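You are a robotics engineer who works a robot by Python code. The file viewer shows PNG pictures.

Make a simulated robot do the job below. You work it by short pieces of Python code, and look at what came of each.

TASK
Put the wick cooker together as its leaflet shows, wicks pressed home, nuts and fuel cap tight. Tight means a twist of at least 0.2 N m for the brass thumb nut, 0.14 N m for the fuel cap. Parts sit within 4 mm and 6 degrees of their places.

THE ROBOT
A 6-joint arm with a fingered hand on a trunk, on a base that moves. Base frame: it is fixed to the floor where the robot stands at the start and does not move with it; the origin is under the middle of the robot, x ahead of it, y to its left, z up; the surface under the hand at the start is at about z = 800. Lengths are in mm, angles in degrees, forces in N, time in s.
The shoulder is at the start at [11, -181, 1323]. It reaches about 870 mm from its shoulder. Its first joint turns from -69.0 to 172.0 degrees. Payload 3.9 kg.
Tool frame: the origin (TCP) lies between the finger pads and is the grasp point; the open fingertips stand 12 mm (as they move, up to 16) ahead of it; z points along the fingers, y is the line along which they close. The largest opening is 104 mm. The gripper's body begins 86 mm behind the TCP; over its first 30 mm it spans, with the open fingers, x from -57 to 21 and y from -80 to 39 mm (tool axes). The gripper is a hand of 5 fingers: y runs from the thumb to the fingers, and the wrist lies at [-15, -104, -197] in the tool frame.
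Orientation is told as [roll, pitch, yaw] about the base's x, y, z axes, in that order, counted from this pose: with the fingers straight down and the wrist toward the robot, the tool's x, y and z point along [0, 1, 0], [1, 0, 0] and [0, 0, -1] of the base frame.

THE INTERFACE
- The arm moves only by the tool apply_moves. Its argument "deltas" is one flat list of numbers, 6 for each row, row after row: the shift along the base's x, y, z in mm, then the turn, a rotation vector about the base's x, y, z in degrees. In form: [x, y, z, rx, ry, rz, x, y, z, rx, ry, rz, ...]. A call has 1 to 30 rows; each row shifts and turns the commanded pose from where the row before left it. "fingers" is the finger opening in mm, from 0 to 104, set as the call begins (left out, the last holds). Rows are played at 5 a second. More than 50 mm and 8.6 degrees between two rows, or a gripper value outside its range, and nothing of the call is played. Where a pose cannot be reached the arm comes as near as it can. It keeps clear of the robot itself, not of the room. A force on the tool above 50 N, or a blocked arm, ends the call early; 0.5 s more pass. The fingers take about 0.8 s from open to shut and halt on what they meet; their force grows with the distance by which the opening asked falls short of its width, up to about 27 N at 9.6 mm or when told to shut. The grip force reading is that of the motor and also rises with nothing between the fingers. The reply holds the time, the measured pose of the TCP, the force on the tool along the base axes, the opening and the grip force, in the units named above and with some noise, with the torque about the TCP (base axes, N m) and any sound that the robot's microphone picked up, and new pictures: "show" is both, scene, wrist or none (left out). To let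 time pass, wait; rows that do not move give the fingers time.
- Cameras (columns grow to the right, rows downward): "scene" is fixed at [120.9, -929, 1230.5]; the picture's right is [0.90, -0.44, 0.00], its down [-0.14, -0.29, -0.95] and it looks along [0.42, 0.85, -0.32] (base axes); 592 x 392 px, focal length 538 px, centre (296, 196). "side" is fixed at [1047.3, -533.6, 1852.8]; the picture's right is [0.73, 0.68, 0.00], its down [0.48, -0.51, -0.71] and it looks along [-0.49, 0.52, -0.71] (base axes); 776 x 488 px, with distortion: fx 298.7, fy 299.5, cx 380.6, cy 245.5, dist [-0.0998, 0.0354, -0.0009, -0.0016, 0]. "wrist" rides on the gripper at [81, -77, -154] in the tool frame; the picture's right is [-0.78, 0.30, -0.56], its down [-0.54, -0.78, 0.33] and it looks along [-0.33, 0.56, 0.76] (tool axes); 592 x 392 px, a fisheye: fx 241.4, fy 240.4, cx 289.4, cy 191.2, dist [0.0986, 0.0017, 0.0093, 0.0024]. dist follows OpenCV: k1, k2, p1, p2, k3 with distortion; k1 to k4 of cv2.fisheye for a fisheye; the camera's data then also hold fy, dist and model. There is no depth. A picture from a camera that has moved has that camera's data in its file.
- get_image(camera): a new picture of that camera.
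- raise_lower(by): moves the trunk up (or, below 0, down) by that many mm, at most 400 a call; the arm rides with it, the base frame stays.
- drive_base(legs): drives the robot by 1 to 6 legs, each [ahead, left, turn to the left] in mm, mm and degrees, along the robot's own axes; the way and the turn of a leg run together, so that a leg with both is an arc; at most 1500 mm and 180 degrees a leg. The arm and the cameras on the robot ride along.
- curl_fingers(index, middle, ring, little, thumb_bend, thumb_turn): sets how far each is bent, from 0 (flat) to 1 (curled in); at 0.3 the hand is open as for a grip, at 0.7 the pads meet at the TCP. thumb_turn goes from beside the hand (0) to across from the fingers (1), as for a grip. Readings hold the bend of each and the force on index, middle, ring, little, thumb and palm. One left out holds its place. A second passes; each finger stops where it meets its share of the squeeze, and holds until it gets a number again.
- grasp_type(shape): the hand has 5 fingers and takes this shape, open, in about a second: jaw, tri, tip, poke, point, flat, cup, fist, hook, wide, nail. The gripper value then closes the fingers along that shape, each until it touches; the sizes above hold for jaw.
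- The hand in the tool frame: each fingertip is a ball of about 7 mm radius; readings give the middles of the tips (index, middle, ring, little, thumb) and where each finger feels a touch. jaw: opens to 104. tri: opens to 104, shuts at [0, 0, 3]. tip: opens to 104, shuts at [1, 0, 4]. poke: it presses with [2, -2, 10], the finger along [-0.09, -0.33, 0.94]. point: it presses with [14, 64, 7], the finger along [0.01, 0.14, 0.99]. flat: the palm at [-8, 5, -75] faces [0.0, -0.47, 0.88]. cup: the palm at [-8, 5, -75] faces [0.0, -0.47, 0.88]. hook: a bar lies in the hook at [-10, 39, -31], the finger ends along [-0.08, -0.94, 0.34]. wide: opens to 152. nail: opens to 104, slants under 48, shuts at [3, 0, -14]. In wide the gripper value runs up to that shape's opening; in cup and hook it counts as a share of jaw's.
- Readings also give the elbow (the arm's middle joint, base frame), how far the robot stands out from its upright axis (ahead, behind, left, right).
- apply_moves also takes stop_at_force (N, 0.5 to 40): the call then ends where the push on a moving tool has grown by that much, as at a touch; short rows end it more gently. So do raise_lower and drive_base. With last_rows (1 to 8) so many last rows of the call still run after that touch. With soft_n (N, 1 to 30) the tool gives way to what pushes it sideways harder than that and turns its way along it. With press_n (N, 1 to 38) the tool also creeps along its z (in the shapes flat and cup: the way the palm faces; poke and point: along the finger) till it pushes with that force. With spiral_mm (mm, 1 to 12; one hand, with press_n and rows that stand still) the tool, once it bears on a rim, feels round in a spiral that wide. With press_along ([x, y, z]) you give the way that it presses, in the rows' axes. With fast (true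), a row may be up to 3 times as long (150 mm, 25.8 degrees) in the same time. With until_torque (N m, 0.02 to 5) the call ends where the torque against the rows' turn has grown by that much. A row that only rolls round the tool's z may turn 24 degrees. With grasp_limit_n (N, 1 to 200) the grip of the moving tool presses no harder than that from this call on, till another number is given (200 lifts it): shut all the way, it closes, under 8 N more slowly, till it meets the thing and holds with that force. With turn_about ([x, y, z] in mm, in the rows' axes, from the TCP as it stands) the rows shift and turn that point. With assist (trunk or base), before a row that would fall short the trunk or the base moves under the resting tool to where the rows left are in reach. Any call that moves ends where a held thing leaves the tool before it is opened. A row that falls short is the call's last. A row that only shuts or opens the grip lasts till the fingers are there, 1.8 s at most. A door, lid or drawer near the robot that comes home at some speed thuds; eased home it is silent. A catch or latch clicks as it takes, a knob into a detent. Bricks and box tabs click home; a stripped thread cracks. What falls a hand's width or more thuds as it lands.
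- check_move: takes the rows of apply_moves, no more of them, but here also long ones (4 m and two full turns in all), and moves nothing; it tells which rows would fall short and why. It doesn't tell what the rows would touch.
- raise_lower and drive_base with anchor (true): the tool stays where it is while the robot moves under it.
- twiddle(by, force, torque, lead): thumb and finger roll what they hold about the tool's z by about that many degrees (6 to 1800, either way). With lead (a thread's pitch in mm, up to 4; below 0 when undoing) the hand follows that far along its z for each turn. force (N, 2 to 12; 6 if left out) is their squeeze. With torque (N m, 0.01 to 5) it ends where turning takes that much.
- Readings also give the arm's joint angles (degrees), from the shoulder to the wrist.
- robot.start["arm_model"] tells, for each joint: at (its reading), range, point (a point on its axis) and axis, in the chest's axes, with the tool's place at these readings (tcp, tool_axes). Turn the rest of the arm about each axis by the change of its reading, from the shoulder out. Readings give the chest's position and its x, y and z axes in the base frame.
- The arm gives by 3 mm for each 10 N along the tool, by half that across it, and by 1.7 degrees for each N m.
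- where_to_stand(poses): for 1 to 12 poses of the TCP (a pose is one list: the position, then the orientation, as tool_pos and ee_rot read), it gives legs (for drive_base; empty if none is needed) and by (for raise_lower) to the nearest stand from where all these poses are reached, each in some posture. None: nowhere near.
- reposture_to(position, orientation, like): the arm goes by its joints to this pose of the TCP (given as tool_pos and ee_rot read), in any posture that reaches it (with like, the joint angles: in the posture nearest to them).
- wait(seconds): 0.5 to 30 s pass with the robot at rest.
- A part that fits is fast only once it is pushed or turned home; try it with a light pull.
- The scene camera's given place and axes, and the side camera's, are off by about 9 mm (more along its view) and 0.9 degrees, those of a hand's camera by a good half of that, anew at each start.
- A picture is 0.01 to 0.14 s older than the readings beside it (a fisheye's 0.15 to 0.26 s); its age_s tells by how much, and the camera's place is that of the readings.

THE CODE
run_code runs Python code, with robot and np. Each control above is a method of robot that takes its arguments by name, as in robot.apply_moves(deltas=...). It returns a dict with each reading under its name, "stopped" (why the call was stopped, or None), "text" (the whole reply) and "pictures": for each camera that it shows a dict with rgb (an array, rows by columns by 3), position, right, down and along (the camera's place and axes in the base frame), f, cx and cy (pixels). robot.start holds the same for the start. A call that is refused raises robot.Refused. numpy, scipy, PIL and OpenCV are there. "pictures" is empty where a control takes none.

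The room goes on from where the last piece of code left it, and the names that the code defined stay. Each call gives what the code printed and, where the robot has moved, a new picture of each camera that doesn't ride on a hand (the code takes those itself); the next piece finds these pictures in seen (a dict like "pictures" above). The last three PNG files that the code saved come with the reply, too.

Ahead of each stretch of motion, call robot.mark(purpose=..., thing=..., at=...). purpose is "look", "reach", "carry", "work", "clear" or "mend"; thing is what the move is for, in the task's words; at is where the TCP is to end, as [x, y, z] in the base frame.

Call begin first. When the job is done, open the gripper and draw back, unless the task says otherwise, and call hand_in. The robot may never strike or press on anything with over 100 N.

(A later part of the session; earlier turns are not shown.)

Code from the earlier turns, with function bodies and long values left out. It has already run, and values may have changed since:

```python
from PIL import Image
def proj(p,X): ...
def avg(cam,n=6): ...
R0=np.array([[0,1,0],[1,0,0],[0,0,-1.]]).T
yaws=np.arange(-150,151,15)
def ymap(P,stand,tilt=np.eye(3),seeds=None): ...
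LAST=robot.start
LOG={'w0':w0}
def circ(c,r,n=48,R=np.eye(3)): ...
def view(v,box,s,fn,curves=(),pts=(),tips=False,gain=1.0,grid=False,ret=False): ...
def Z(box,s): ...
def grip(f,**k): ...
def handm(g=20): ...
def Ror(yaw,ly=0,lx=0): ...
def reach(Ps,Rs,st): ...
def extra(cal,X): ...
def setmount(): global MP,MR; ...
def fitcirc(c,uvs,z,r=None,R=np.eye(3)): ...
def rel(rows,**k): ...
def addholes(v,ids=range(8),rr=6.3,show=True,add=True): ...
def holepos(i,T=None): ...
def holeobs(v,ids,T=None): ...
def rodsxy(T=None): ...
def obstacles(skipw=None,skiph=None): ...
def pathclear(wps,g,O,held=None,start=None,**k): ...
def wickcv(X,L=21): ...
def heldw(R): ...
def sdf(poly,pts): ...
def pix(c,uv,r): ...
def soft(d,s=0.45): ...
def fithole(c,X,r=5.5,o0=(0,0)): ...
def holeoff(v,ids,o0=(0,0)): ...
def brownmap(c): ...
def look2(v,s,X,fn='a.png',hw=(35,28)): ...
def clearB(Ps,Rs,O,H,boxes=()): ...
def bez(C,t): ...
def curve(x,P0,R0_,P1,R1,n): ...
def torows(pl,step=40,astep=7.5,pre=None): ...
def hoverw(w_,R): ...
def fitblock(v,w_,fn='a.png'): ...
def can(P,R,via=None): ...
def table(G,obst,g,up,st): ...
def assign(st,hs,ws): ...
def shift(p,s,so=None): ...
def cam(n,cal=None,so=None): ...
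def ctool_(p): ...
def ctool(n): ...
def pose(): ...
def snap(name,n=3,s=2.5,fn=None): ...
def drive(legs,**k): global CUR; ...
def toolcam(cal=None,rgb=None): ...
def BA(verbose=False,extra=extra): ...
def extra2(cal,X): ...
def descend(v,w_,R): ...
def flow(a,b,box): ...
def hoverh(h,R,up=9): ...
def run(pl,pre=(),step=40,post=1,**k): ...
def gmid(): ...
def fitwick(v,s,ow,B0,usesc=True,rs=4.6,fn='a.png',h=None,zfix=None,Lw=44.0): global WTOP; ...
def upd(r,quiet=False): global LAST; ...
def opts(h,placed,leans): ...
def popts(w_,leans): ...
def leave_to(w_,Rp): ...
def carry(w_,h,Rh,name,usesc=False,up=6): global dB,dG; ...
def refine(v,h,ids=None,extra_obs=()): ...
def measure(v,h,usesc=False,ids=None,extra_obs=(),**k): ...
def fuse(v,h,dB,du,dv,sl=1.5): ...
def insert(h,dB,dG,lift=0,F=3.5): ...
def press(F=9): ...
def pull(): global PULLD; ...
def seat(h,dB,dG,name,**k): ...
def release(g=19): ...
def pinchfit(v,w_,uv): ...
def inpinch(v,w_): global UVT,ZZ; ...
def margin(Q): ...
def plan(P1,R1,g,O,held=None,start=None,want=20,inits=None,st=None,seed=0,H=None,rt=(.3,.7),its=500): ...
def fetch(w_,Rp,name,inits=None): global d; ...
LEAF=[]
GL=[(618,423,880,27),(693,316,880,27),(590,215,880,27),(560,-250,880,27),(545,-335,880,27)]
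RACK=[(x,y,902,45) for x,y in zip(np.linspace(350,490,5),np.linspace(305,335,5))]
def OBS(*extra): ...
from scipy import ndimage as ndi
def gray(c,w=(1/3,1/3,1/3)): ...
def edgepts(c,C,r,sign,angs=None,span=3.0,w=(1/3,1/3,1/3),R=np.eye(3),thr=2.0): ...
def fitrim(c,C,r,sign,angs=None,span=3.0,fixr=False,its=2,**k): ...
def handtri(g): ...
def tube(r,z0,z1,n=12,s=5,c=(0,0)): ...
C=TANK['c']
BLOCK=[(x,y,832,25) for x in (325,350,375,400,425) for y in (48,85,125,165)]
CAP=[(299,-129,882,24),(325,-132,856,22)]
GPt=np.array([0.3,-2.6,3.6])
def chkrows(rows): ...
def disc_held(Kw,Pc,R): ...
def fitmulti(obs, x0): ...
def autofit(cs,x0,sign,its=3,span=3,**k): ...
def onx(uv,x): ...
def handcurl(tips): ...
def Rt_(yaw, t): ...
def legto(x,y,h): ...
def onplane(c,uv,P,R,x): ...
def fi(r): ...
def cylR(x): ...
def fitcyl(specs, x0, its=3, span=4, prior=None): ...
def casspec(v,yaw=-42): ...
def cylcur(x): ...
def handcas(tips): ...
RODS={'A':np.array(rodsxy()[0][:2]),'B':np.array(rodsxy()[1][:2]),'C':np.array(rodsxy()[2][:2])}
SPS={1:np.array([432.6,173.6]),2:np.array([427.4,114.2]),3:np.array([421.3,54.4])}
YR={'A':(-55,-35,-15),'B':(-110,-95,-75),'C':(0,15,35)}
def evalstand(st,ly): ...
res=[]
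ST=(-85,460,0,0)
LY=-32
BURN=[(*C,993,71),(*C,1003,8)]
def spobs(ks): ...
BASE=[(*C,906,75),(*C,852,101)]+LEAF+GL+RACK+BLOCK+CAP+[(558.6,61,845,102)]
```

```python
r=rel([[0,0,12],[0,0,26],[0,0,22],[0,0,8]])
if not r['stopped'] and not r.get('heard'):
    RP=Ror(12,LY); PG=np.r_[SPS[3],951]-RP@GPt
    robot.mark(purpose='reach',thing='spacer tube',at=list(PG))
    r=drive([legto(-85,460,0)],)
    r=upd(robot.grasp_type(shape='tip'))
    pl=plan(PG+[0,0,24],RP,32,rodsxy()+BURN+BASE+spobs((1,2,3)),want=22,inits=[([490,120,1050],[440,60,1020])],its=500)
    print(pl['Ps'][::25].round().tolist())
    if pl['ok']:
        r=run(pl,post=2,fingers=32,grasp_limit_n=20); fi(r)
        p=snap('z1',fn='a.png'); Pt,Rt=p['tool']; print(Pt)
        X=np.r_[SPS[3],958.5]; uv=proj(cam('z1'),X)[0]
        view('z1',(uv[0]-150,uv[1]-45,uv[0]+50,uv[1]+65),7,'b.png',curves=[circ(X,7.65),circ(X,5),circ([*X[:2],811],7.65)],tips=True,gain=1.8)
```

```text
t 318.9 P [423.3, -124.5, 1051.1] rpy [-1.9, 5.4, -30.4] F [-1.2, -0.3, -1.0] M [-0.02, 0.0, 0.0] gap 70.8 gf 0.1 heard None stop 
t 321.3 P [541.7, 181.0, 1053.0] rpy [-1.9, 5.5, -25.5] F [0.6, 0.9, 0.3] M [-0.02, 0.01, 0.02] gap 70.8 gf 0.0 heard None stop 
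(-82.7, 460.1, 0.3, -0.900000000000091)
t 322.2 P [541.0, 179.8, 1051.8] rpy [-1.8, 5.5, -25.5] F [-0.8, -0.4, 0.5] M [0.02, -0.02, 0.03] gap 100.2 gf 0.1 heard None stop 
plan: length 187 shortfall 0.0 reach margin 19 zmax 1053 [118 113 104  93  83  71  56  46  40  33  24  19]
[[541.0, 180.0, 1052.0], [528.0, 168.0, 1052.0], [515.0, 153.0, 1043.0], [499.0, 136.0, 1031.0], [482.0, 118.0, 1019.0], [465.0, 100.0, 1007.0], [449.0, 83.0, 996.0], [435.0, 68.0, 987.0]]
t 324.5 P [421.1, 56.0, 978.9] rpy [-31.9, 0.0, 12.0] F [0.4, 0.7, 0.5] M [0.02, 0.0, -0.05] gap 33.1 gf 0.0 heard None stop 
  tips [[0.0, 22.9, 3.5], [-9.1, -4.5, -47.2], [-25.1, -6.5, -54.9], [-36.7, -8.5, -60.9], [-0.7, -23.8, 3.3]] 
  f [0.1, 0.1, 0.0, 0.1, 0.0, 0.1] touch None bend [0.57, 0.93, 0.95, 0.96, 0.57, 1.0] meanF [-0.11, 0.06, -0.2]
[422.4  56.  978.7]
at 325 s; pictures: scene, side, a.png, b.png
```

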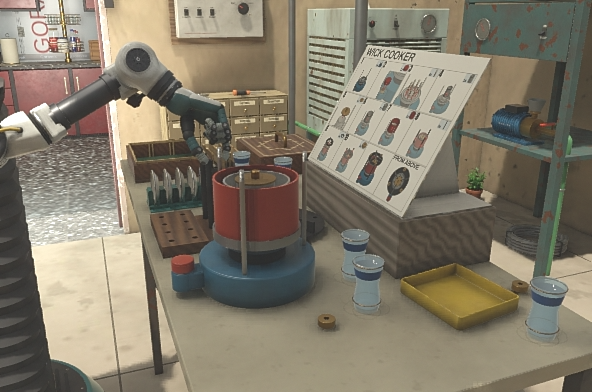

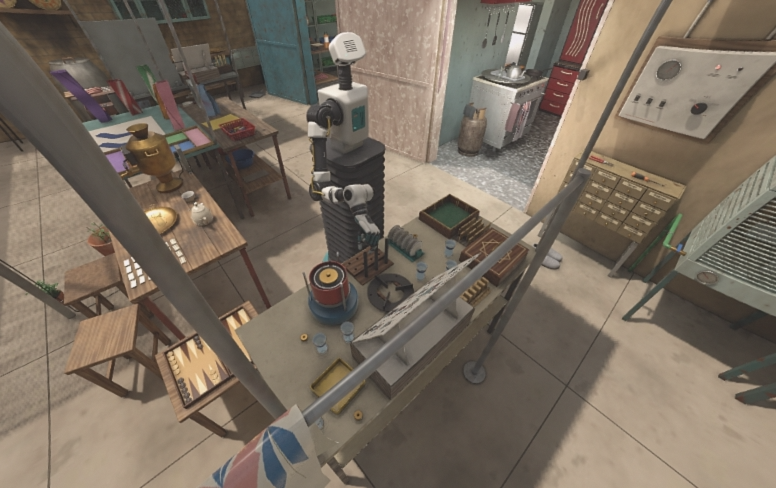

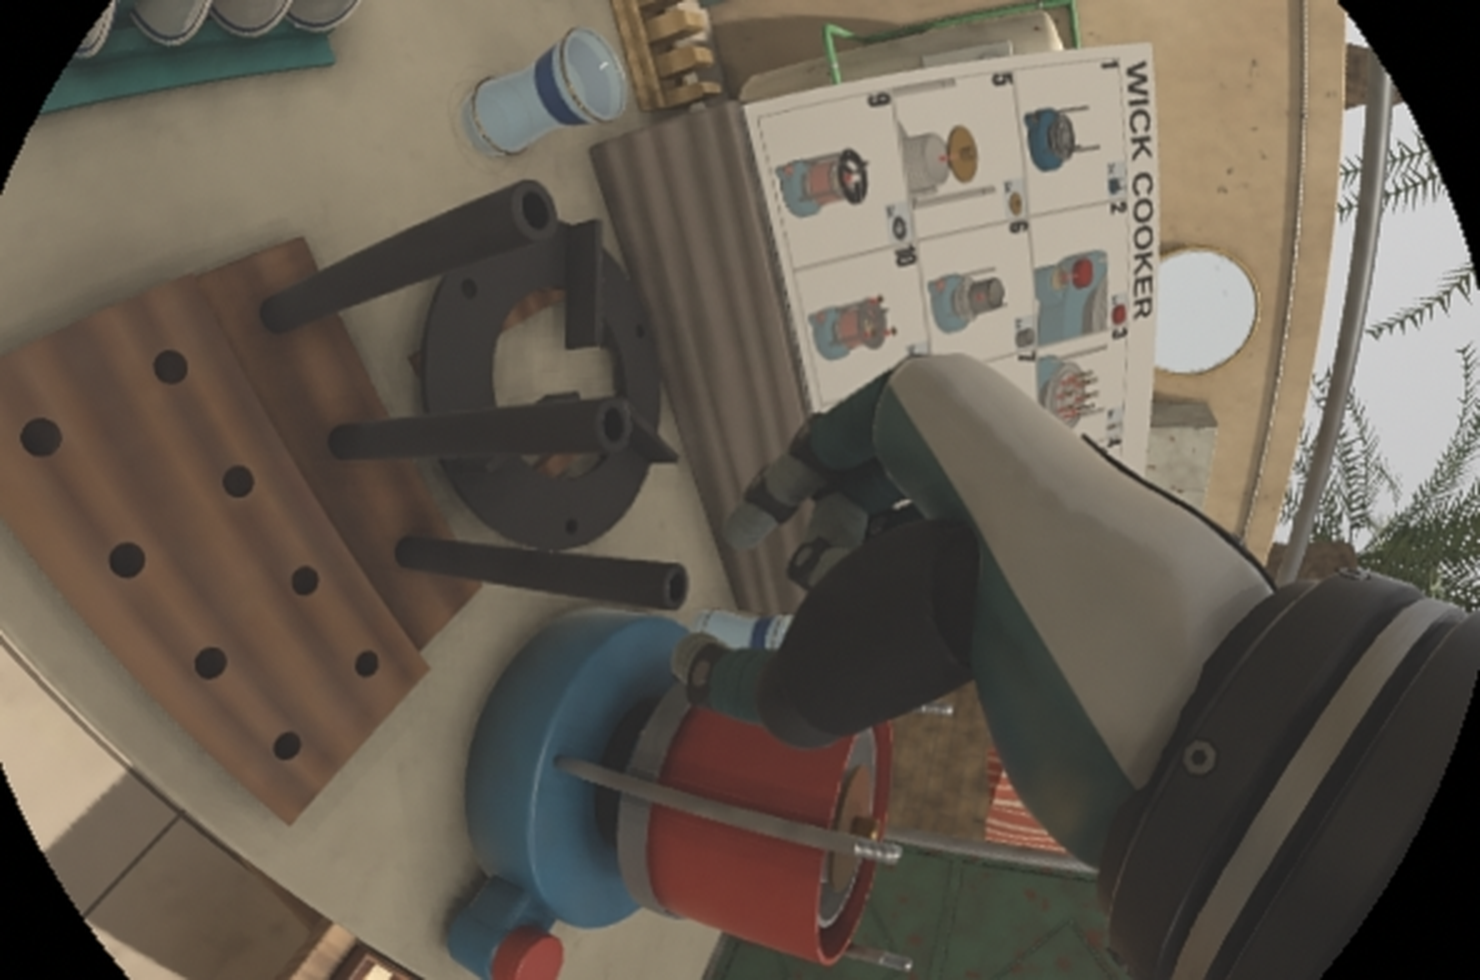

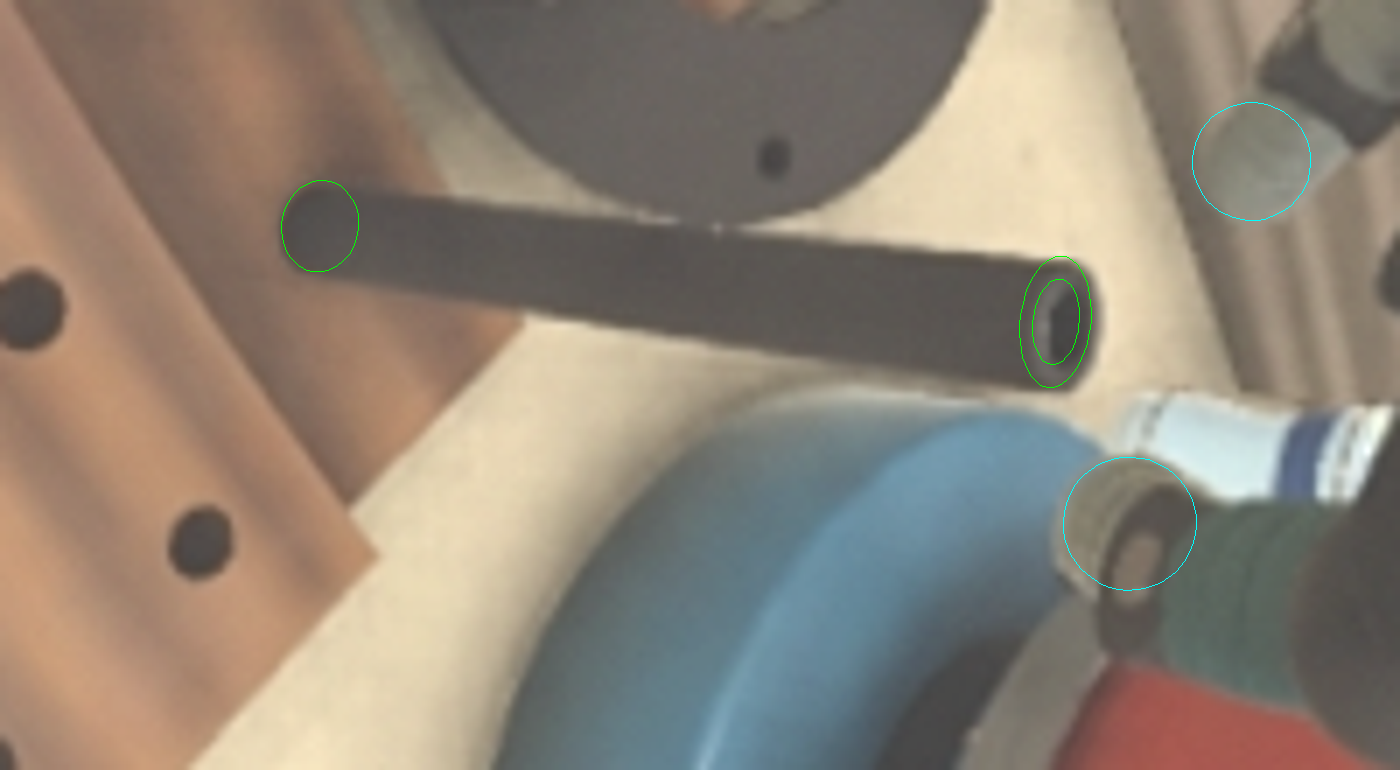

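```python
Pm=LOG['z1']['tool'][0]; Xg=np.r_[SPS[3]+[-0.2,-0.5],952.0]; T=Xg-RP@np.array([0,-1.2,3.8]); d=T-Pm; print(T,d)
r=rel([[d[0]*.6,d[1]*.6,-7],[d[0]*.4,d[1]*.4,-9],[0,0,d[2]+18],[0,0,-2]])
r=grip(0,grasp_limit_n=11); fi(r)
p=snap('z2'); Pt,Rt=p['tool']; print(Pt,[(Pt+Rt@np.array(t)).round(1) for t in r['touch'] if t is not None])
X=np.r_[SPS[3],959.5]; uv=proj(cam('z2'),X)[0]
view('z2',(uv[0]-150,uv[1]-45,uv[0]+50,uv[1]+65),7,'b.png',curves=[circ(X,7.65),circ(X,5),circ([*X[:2],811],7.65)],tips=True,gain=1.8)
```

```text
[421.9  56.1 955.2] [ -0.5   0.1 -23.5]
t 325.6 P [422.3, 56.6, 953.8] rpy [-31.8, 0.0, 11.9] F [-0.5, 0.1, -0.2] M [0.03, -0.04, -0.03] gap 33.1 gf 0.1 heard None stop 
t 327.5 P [422.5, 56.7, 954.2] rpy [-31.8, 0.0, 11.9] F [-0.9, 0.7, 0.2] M [0.0, -0.03, 0.03] gap 11.9 gf 10.5 heard None stop 
  tips [[2.0, 10.5, 3.9], [-8.3, -3.9, -53.5], [-24.8, -7.3, -60.5], [-36.0, -8.3, -66.1], [-0.1, -14.0, 3.4]] 
  f [9.3, 0.1, 0.0, 0.0, 9.2, 0.0] touch [[0.6, 5.7, 3.6], None, None, None, [0.8, -8.5, 2.0]] bend [0.67, 0.97, 0.99, 1.0, 0.65, 1.0] meanF [-0.11, -0.11, 0.19]
[423.3  56.9 954.9] [array([429.2,  56.7, 951.5]), array([415.1,  54.7, 952.8])]
at 328 s; pictures: scene, side, b.png
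```

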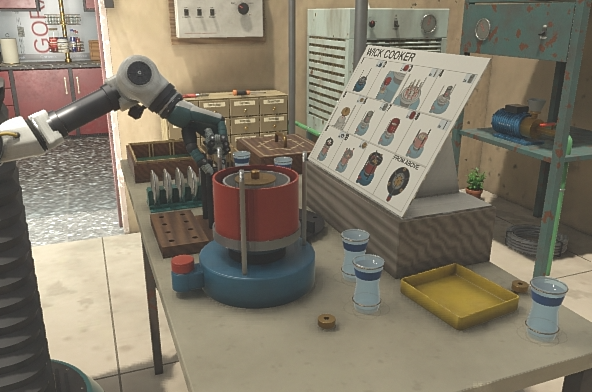

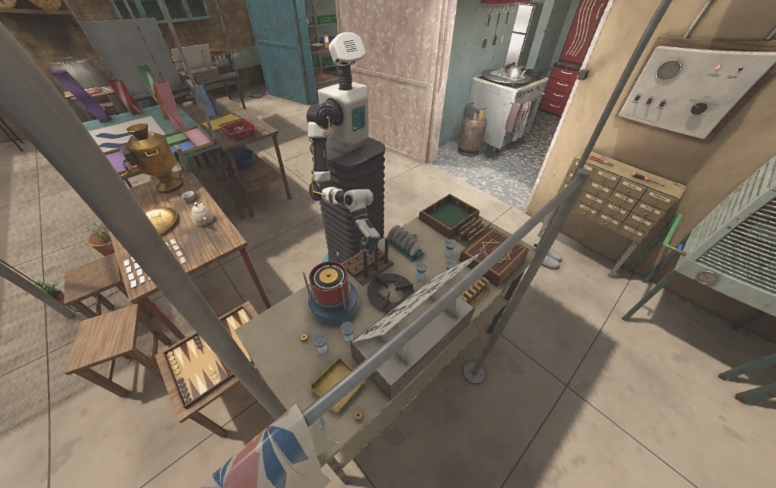

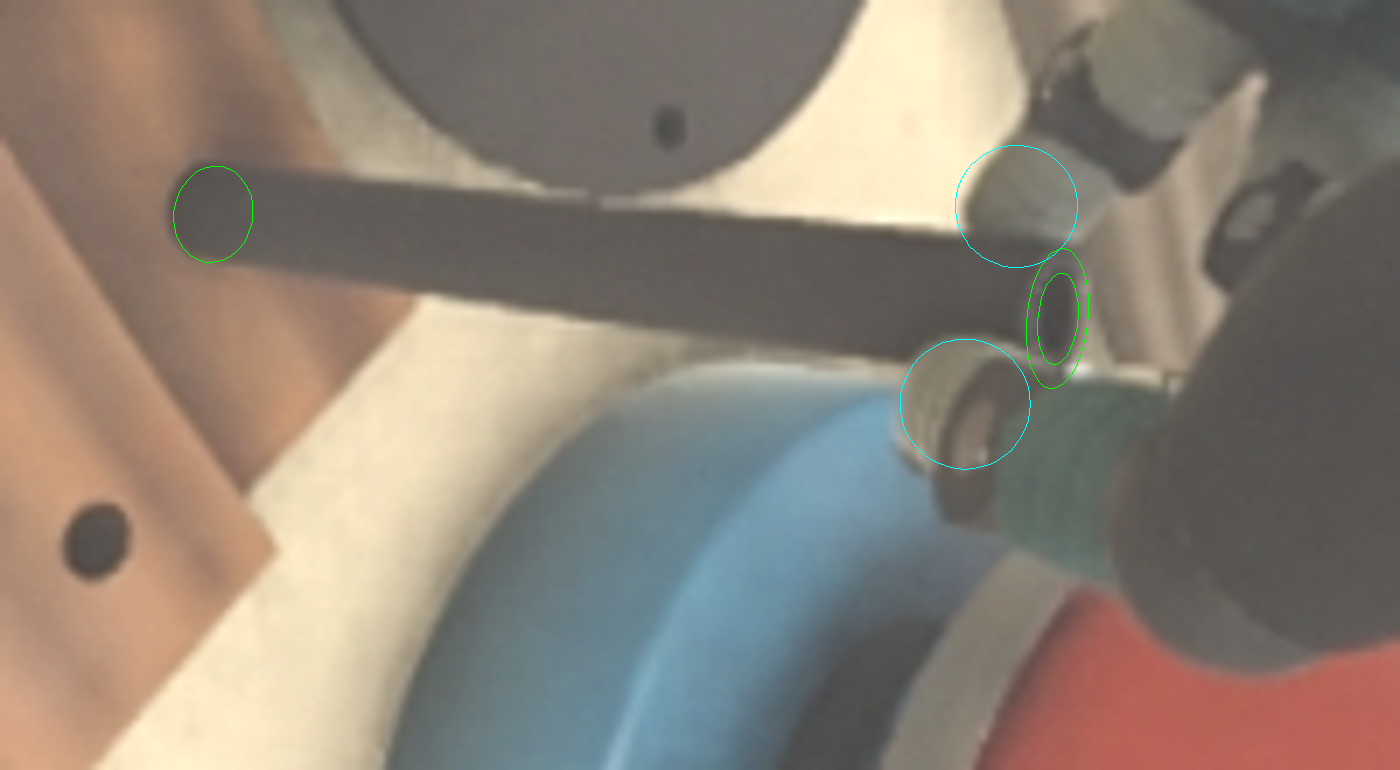

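```python
P0,R0_=pose(); KG=np.array([0.4,-1.5,3.2]); DN=R0_.T@np.array([0,0,-1.]); LB=141.0
def tubeheld(): return np.array([[*(KG+DN*s),7.7] for s in np.arange(10,LB-6,12).tolist()+[LB-6]])
RB=Ror(35,LY); T=np.r_[RODS['B'],1025+12+LB]-RB@KG
pl=plan(T,RB,14,rodsxy()+BURN+BASE+spobs((1,2))+[(*SPS[3],930,4)],held=tubeheld(),start=(P0+[0,0,135],R0_),want=14,inits=[([450,20,1170],[500,-110,1200])],its=500,rt=(.2,.8))
print(pl['Ps'][::25].round().tolist())
if pl['ok']:
    robot.mark(purpose='carry',thing='spacer tube',at=[float(T[0]),float(T[1]),1000])
    r=run(pl,pre=[[0,0,8],[0,0,20],[0,0,32],[0,0,38],[0,0,37]],post=3,step=36); fi(r)
    p=snap('z3',fn='a.png'); s_z3=avg('scene',8); Pt,Rt=p['tool']; K=Pt+Rt@KG; B=K+Rt@DN*LB; print(K,B)
    cur=[circ(B,7.65),circ([*RODS['B'],1025],4)]
    uv=proj(cam('z3'),B)[0]; view('z3',(uv[0]-40,uv[1]-30,uv[0]+40,uv[1]+30),14,'b.png',curves=cur,gain=1.5)
    uv=proj(cam(s_z3),B)[0]; view(s_z3,(uv[0]-30,uv[1]-100,uv[0]+30,uv[1]+40),8,'c.png',curves=cur,gain=1.3)
```

```text
plan: length 245 shortfall 0.0 reach margin 24 zmax 1183 [14 22 39 61 48 29 20 23 32 22 14 11]
[[422.0, 57.0, 1089.0], [432.0, 34.0, 1099.0], [444.0, 7.0, 1113.0], [458.0, -24.0, 1130.0], [474.0, -57.0, 1147.0], [488.0, -89.0, 1164.0], [500.0, -117.0, 1177.0], [509.0, -137.0, 1183.0]]
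t 331.7 P [514.4, -148.9, 1181.3] rpy [-32.5, 0.0, 35.1] F [-0.1, -0.7, 0.0] M [-0.01, 0.0, 0.06] gap 10.8 gf 11.0 heard None stop 
  tips [[0.8, 10.4, 4.3], [-7.8, -1.9, -57.8], [-25.4, -4.7, -66.6], [-37.6, -5.0, -70.9], [-0.1, -14.0, 3.4]] 
  f [9.1, 0.1, 0.0, 0.0, 9.0, 0.0] touch [[1.3, 6.0, 3.2], None, None, None, [1.8, -8.3, 3.5]] bend [0.67, 1.0, 1.0, 1.0, 0.65, 1.0] meanF [-0.25, 0.17, -0.63]
[ 514.9 -150.7 1179.1] [ 515.9 -151.7 1038.2]
at 332 s; pictures: scene, side, a.png, b.png, c.png
```

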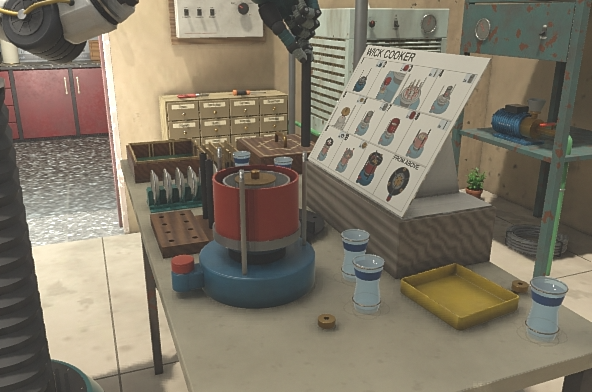

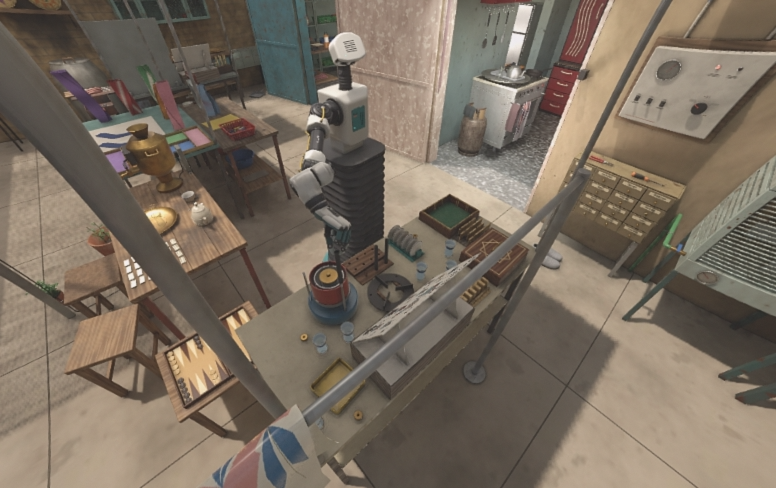

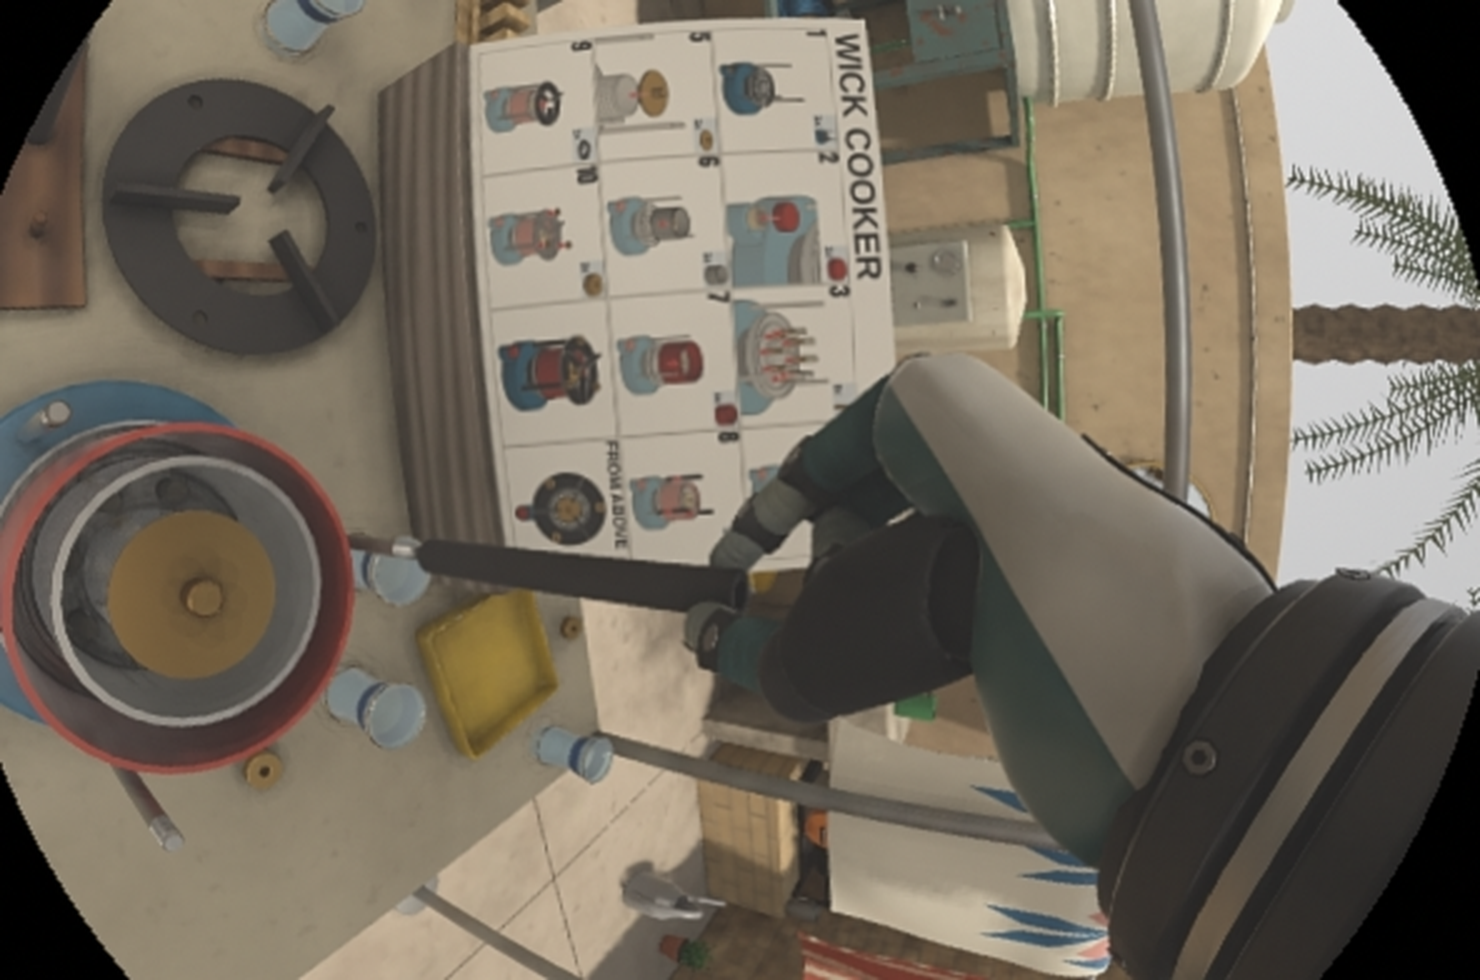

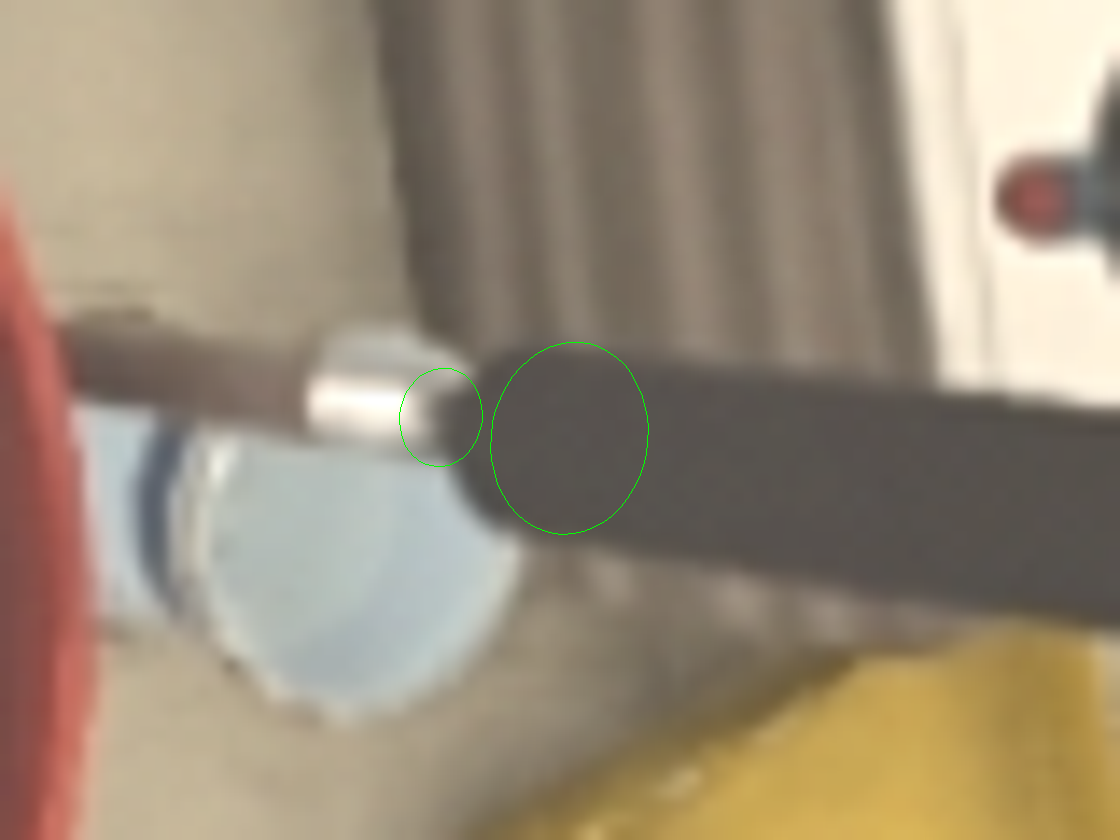

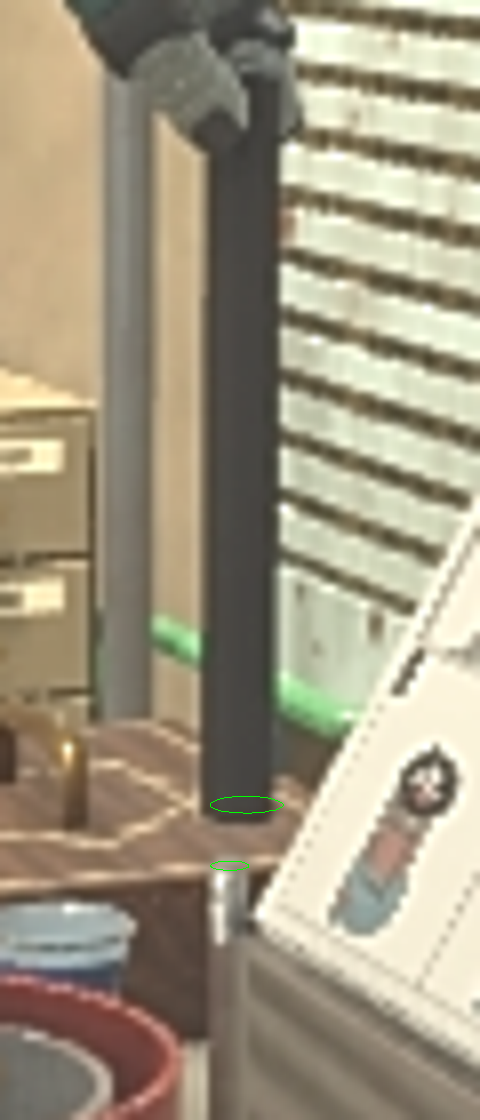

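```python
def latprof(c,X,ax,S):
    n=np.cross(ax,X-np.array(c['position'])); n/=np.linalg.norm(n); uv=proj(c,X+S[:,None]*n); I=c['rgb'].astype(float)
    return np.stack([ndi.map_coordinates(I[...,k],uv[:,::-1].T,order=3,mode='nearest') for k in range(3)],1),n
def latoff(c,A,B,r,dark=True,rng=6,N=12,dbg=False):
    A,B=np.array(A,float),np.array(B,float); ax=(B-A)/np.linalg.norm(B-A); S=np.arange(-rng-r-3,rng+r+3.01,0.1); ts=np.linspace(0,1,N); res=[]; G=[]
    for t in ts:
        pr,n=latprof(c,A+(B-A)*t,ax,S); g=np.gradient(ndi.gaussian_filter1d(pr,3,axis=0),0.1,axis=0); G.append(g)
    k=int(round(r/0.1)); G=np.array(G)
    if dark: gl=-G.sum(2); gr=G.sum(2); gl=np.sqrt(np.maximum(gl,0)); gr=np.sqrt(np.maximum(gr,0))
    else: gl=gr=np.sqrt(np.linalg.norm(G,axis=2))
    sc_=gl[:,:-2*k]+gr[:,2*k:]; Sm=S[k:-k]
    if dark:
        best=None
        for a in np.arange(-rng,rng,0.1):
            for b in np.arange(-rng,rng,0.1):
                i=np.round((a+(b-a)*ts-Sm[0])/0.1).astype(int); v=sc_[np.arange(N),i].sum()
                if best is None or v>best[0]: best=(v,a,b)
        return best[1],best[2],n
    m=sc_.mean(0); m[np.abs(Sm)>rng]=0; return Sm[np.argmax(m)],n
def tubeline(cs,K,B,rng=6):
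    K=K.copy();B=B.copy()
    for it in range(2):
        A1=K+(B-K)*0.2; B1=K+(B-K)*0.94; Ms=[];ya=[];yb=[]
        for c in cs:
            a,b,n=latoff(c,A1,B1,7.65,rng=rng if it==0 else 2); Ms.append(n[:2]); ya.append(a+(b-a)*(-0.2/0.74)); yb.append(a+(b-a)*(0.8/0.74))
        K[:2]+=np.linalg.solve(Ms,ya); B[:2]+=np.linalg.solve(Ms,yb)
    return K,B,np.array(Ms)
cw,cs_=cam('z3'),cam(s_z3)
K1,B1,Ms=tubeline([cw,cs_],K,B-[0,0,3]); print('tube top',K1.round(2),'bottom',B1.round(2),Ms.round(2))
for c,zs in((cw,(972,1000)),(cw,(1006,1016)),(cs_,(1006,1022)),(cs_,(870,1000))):
    o,n=latoff(c,[*RODS['B'],zs[0]],[*RODS['B'],zs[1]],4.0 if zs[0]<1003 else 4.2,dark=False,rng=4); print(zs,o.round(2),n.round(2))
cur=[circ(B1,7.65),circ([*RODS['B'],1025],4),circ([*RODS['B'],1005],4),circ([*RODS['B'],975],4)]
uv=proj(cw,B1)[0]; view('z3',(uv[0]-40,uv[1]-30,uv[0]+40,uv[1]+30),14,'b.png',curves=cur,gain=1.3)
uv=proj(cs_,B1)[0]; view(s_z3,(uv[0]-20,uv[1]-15,uv[0]+20,uv[1]+45),18,'c.png',curves=cur,gain=1.3)
```

```text
tube top [ 514.3 -150.9 1179.2] bottom [ 513.8 -151.1 1035.2] [[-0.5 -0.9]
 [ 0.9 -0.5]]
(972, 1000) 0.3 [ 0.5  0.9 -0. ]
(1006, 1016) 2.2 [ 0.5  0.9 -0. ]
(1006, 1022) -0.8 [-0.9  0.5  0. ]
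(870, 1000) 0.2 [-0.9  0.5  0. ]
at 332 s; pictures: b.png, c.png
```

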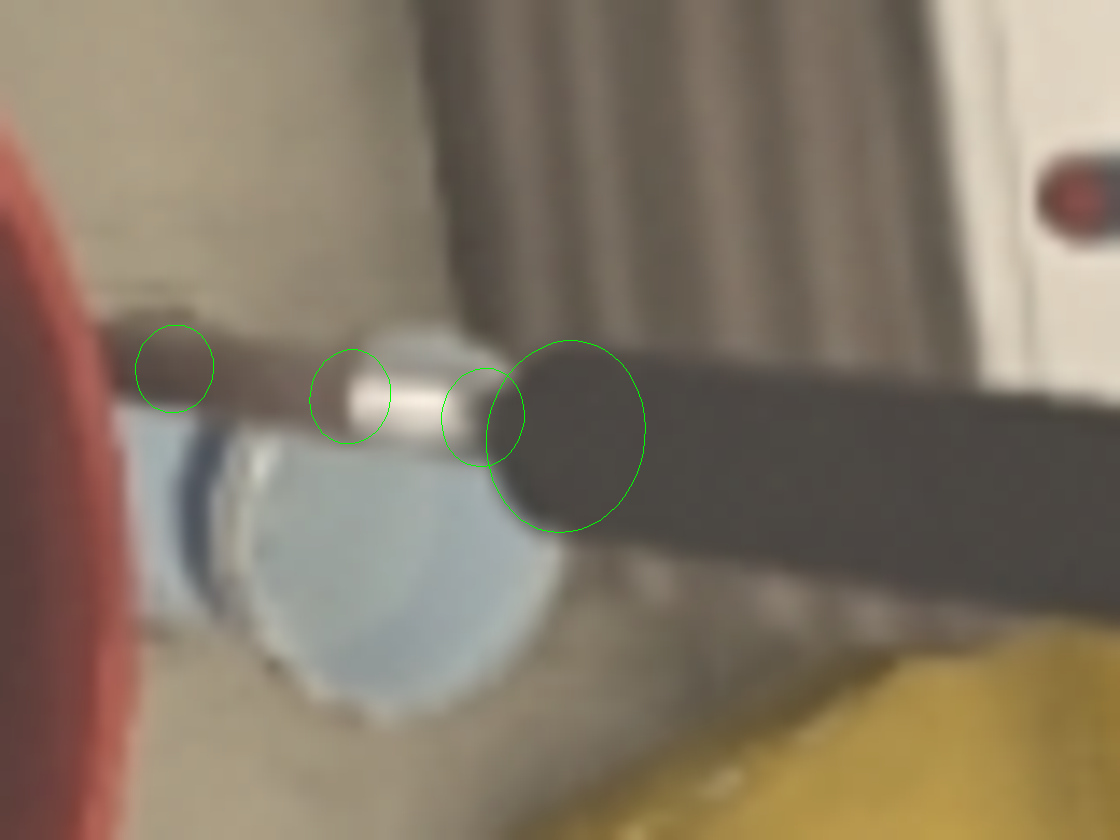

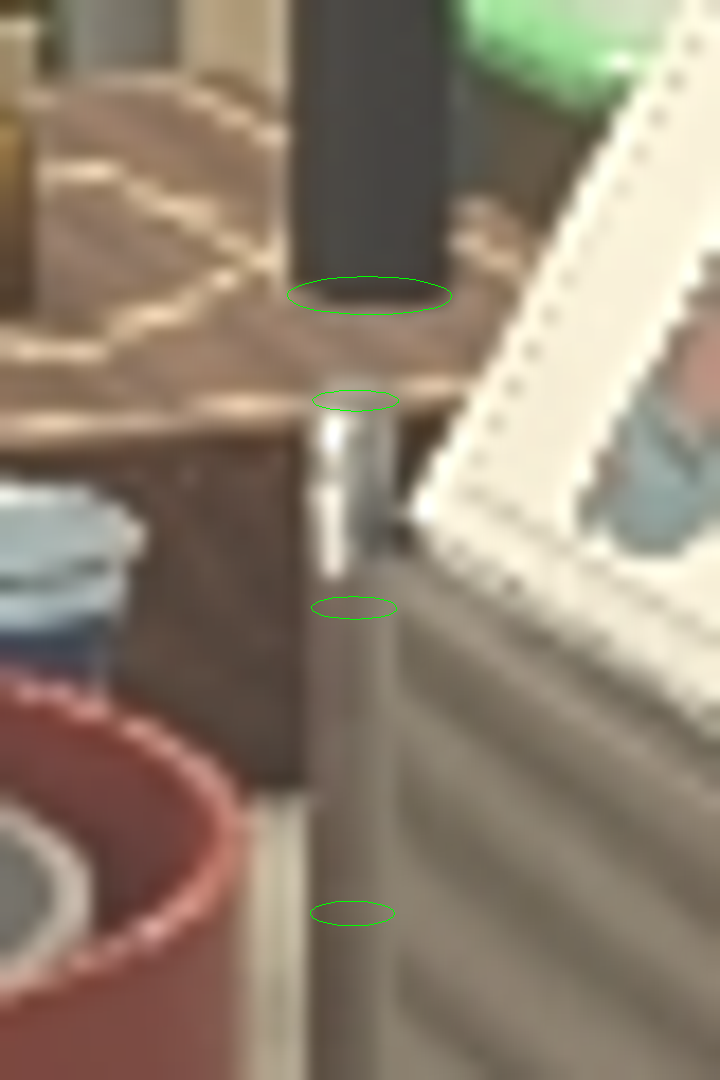

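```python
def measure(name,rod,zs=(972,1000),zsc=(870,1000),show=True):
    p=snap(name); s=avg('scene',8); Pt,Rt=p['tool']; K=Pt+Rt@KG; B=K+np.array([0,0,-LB]); cw,cs_=cam(name),cam(s)
    K1,B1,Ms=tubeline([cw,cs_],K,B,rng=7); X=RODS[rod]
    o1,n1=latoff(cw,[*X,zs[0]],[*X,zs[1]],4.0,dark=False,rng=3.5); o2,n2=latoff(cs_,[*X,zsc[0]],[*X,zsc[1]],4.0,dark=False,rng=3)
    Xr=X+np.linalg.solve([n1[:2],n2[:2]],[o1,o2]); print('top',K1.round(1),'foot',B1.round(1),'rod',Xr.round(2),'offs %.1f %.1f'%(o1,o2),'cond %.2f'%abs(np.linalg.det(Ms)),'-> move',(Xr-B1[:2]).round(2))
    if show:
        cur=[circ(B1,7.65),circ([*Xr,1025.5],4),circ([*Xr,1005],4),circ([*Xr,975],4)]
        uv=proj(cw,B1)[0]; a=np.array(view(name,(int(uv[0])-35,int(uv[1])-25,int(uv[0])+25,int(uv[1])+25),14,None,curves=cur,gain=1.3,ret=True))
        uv=proj(cs_,B1)[0]; b=np.array(view(s,(int(uv[0])-15,int(uv[1])-15,int(uv[0])+15,int(uv[1])+35),14,None,curves=cur,gain=1.3,ret=True)); Image.fromarray(np.hstack([a,b])).save('b.png')
    return K1,B1,Xr
LB=143.7
r=rel([[-0.8,1.4,-3],[0,0,-2.5],[0,0,0],[0,0,0]])
K1,B1,Xr=measure('z4','B')
```

```text
t 332.6 P [512.3, -147.3, 1175.2] rpy [-32.5, 0.0, 35.1] F [-0.2, 0.1, -0.5] M [-0.02, -0.01, 0.02] gap 10.8 gf 11.2 heard None stop 
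top [ 512.8 -149.7 1172.9] foot [ 510.9 -150.8 1029.2] rod [ 512.2 -150.9] offs -1.1 0.2 cond 1.00 -> move [ 1.4 -0.1]
at 333 s; pictures: scene, side, b.png
```

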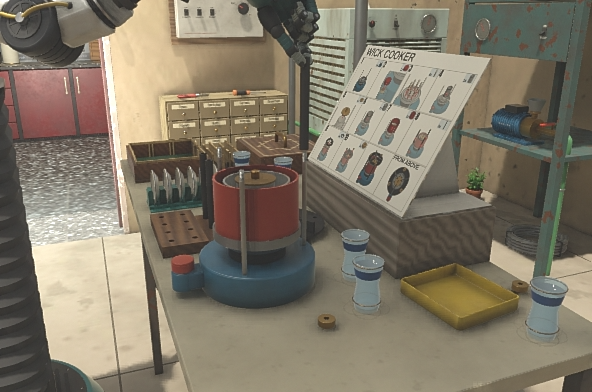

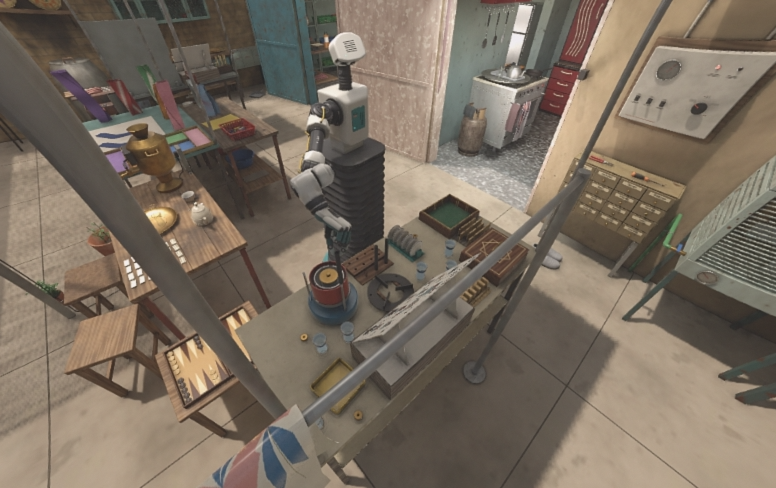

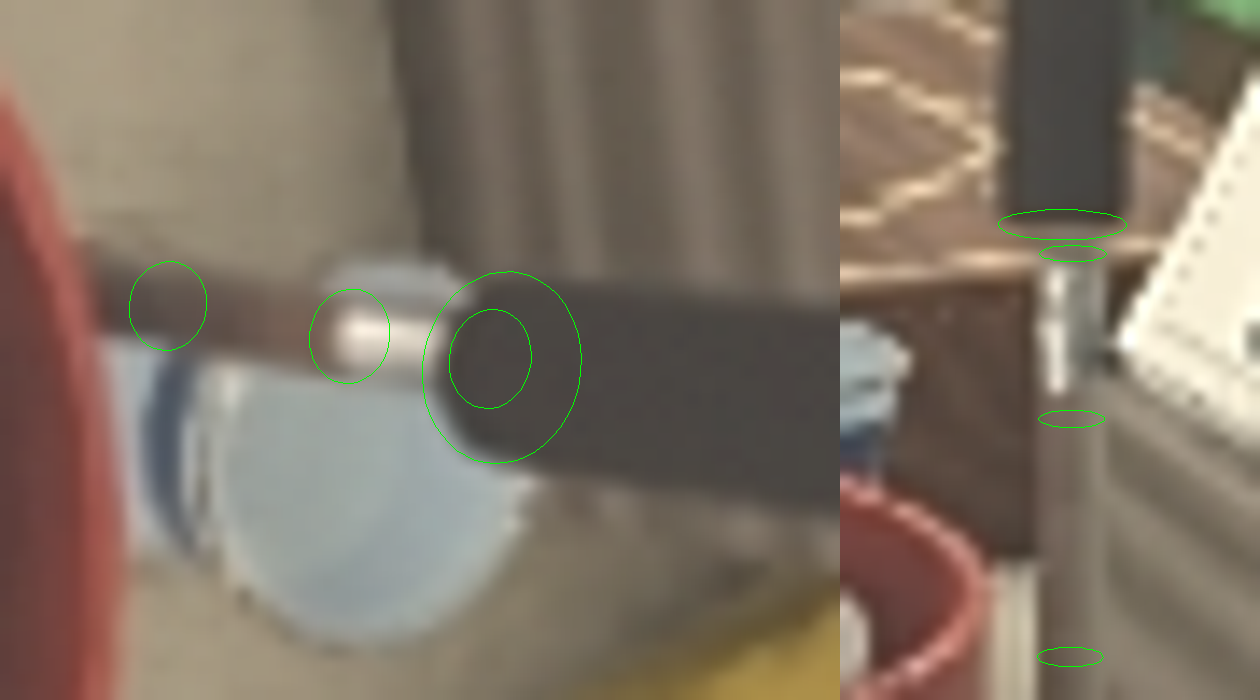

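```python
ims=[np.array(view(v,(155,205,195,240),14,None,gain=1.5,ret=True)) for v in('z2','z3','z4')]
K1,B1,Xr=measure('z4b','B',show=False)
Image.fromarray(np.hstack(ims)).save('a.png')
print(LAST['joint angles'],LOG['z3']['tool'][0],LOG['z4']['tool'][0],LOG['z4b']['tool'][0])
```

```text
top [ 512.8 -149.7 1172.9] foot [ 510.9 -150.7 1029.2] rod [ 512.2 -150.9] offs -1.1 0.2 cond 1.00 -> move [ 1.3 -0.2]
[57.9, 44.1, 0.0, 61.8, 43.7, -79.4, -65.8] [ 515.3 -148.7 1182.1] [ 512.9 -147.  1175.8] [ 512.9 -147.  1175.8]
at 333 s; pictures: a.png
```

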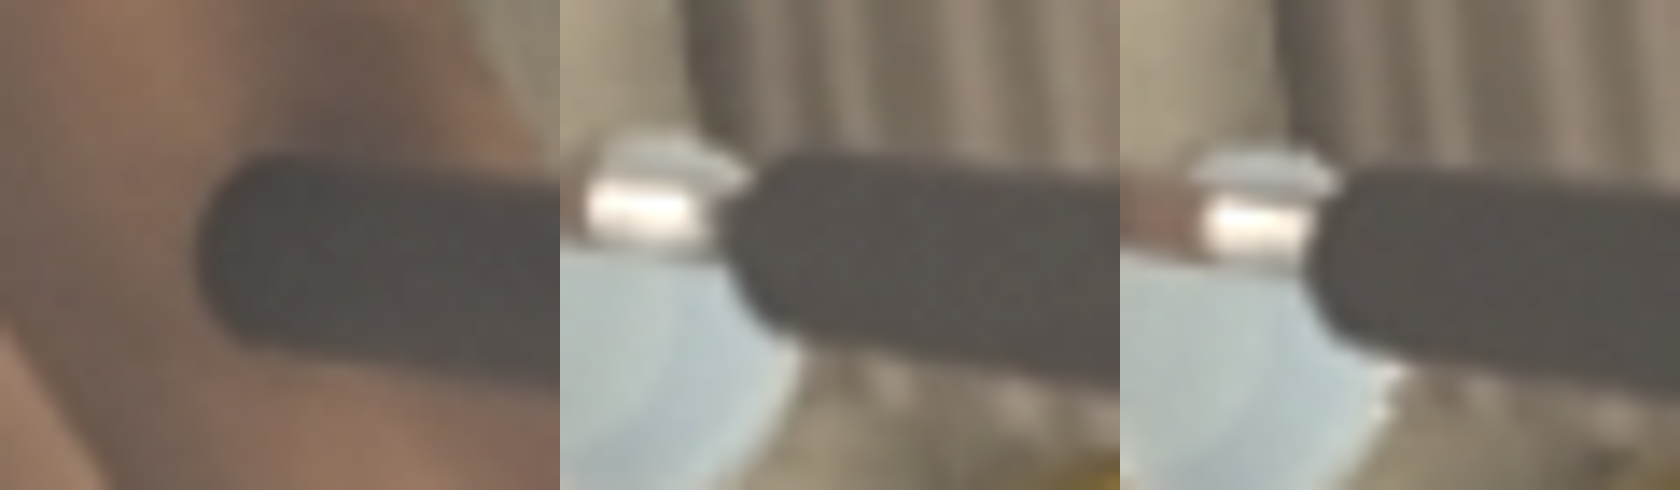

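```python
r=rel([[1.1,0,-0.7],[0,0,-1.5],[0,0,-2],[0,0,-2],[0,0,-3],[0,0,-3],[0,0,-3]],stop_at_force=1.5); fi(r)
K1,B1,Xr=measure('z5','B')
```

```text
t 334.5 P [512.5, -147.4, 1160.7] rpy [-32.5, 0.0, 35.1] F [0.3, -0.4, -0.9] M [-0.03, 0.0, -0.03] gap 10.8 gf 10.6 heard None stop 
  tips [[0.8, 10.4, 4.3], [-7.8, -1.9, -57.8], [-25.4, -4.7, -66.6], [-37.6, -5.0, -70.9], [-0.1, -14.0, 3.4]] 
  f [9.0, 0.1, 0.0, 0.1, 9.1, 0.0] touch [[1.4, 6.5, 3.8], None, None, None, [1.0, -7.7, 3.0]] bend [0.67, 1.0, 1.0, 1.0, 0.65, 1.0] meanF None
top [ 513.9 -150.2 1157.7] foot [ 513.3 -151.1 1014. ] rod [ 512.2 -151.3] offs -1.5 0.1 cond 1.00 -> move [-1.1 -0.2]
at 335 s; pictures: scene, side, b.png
```

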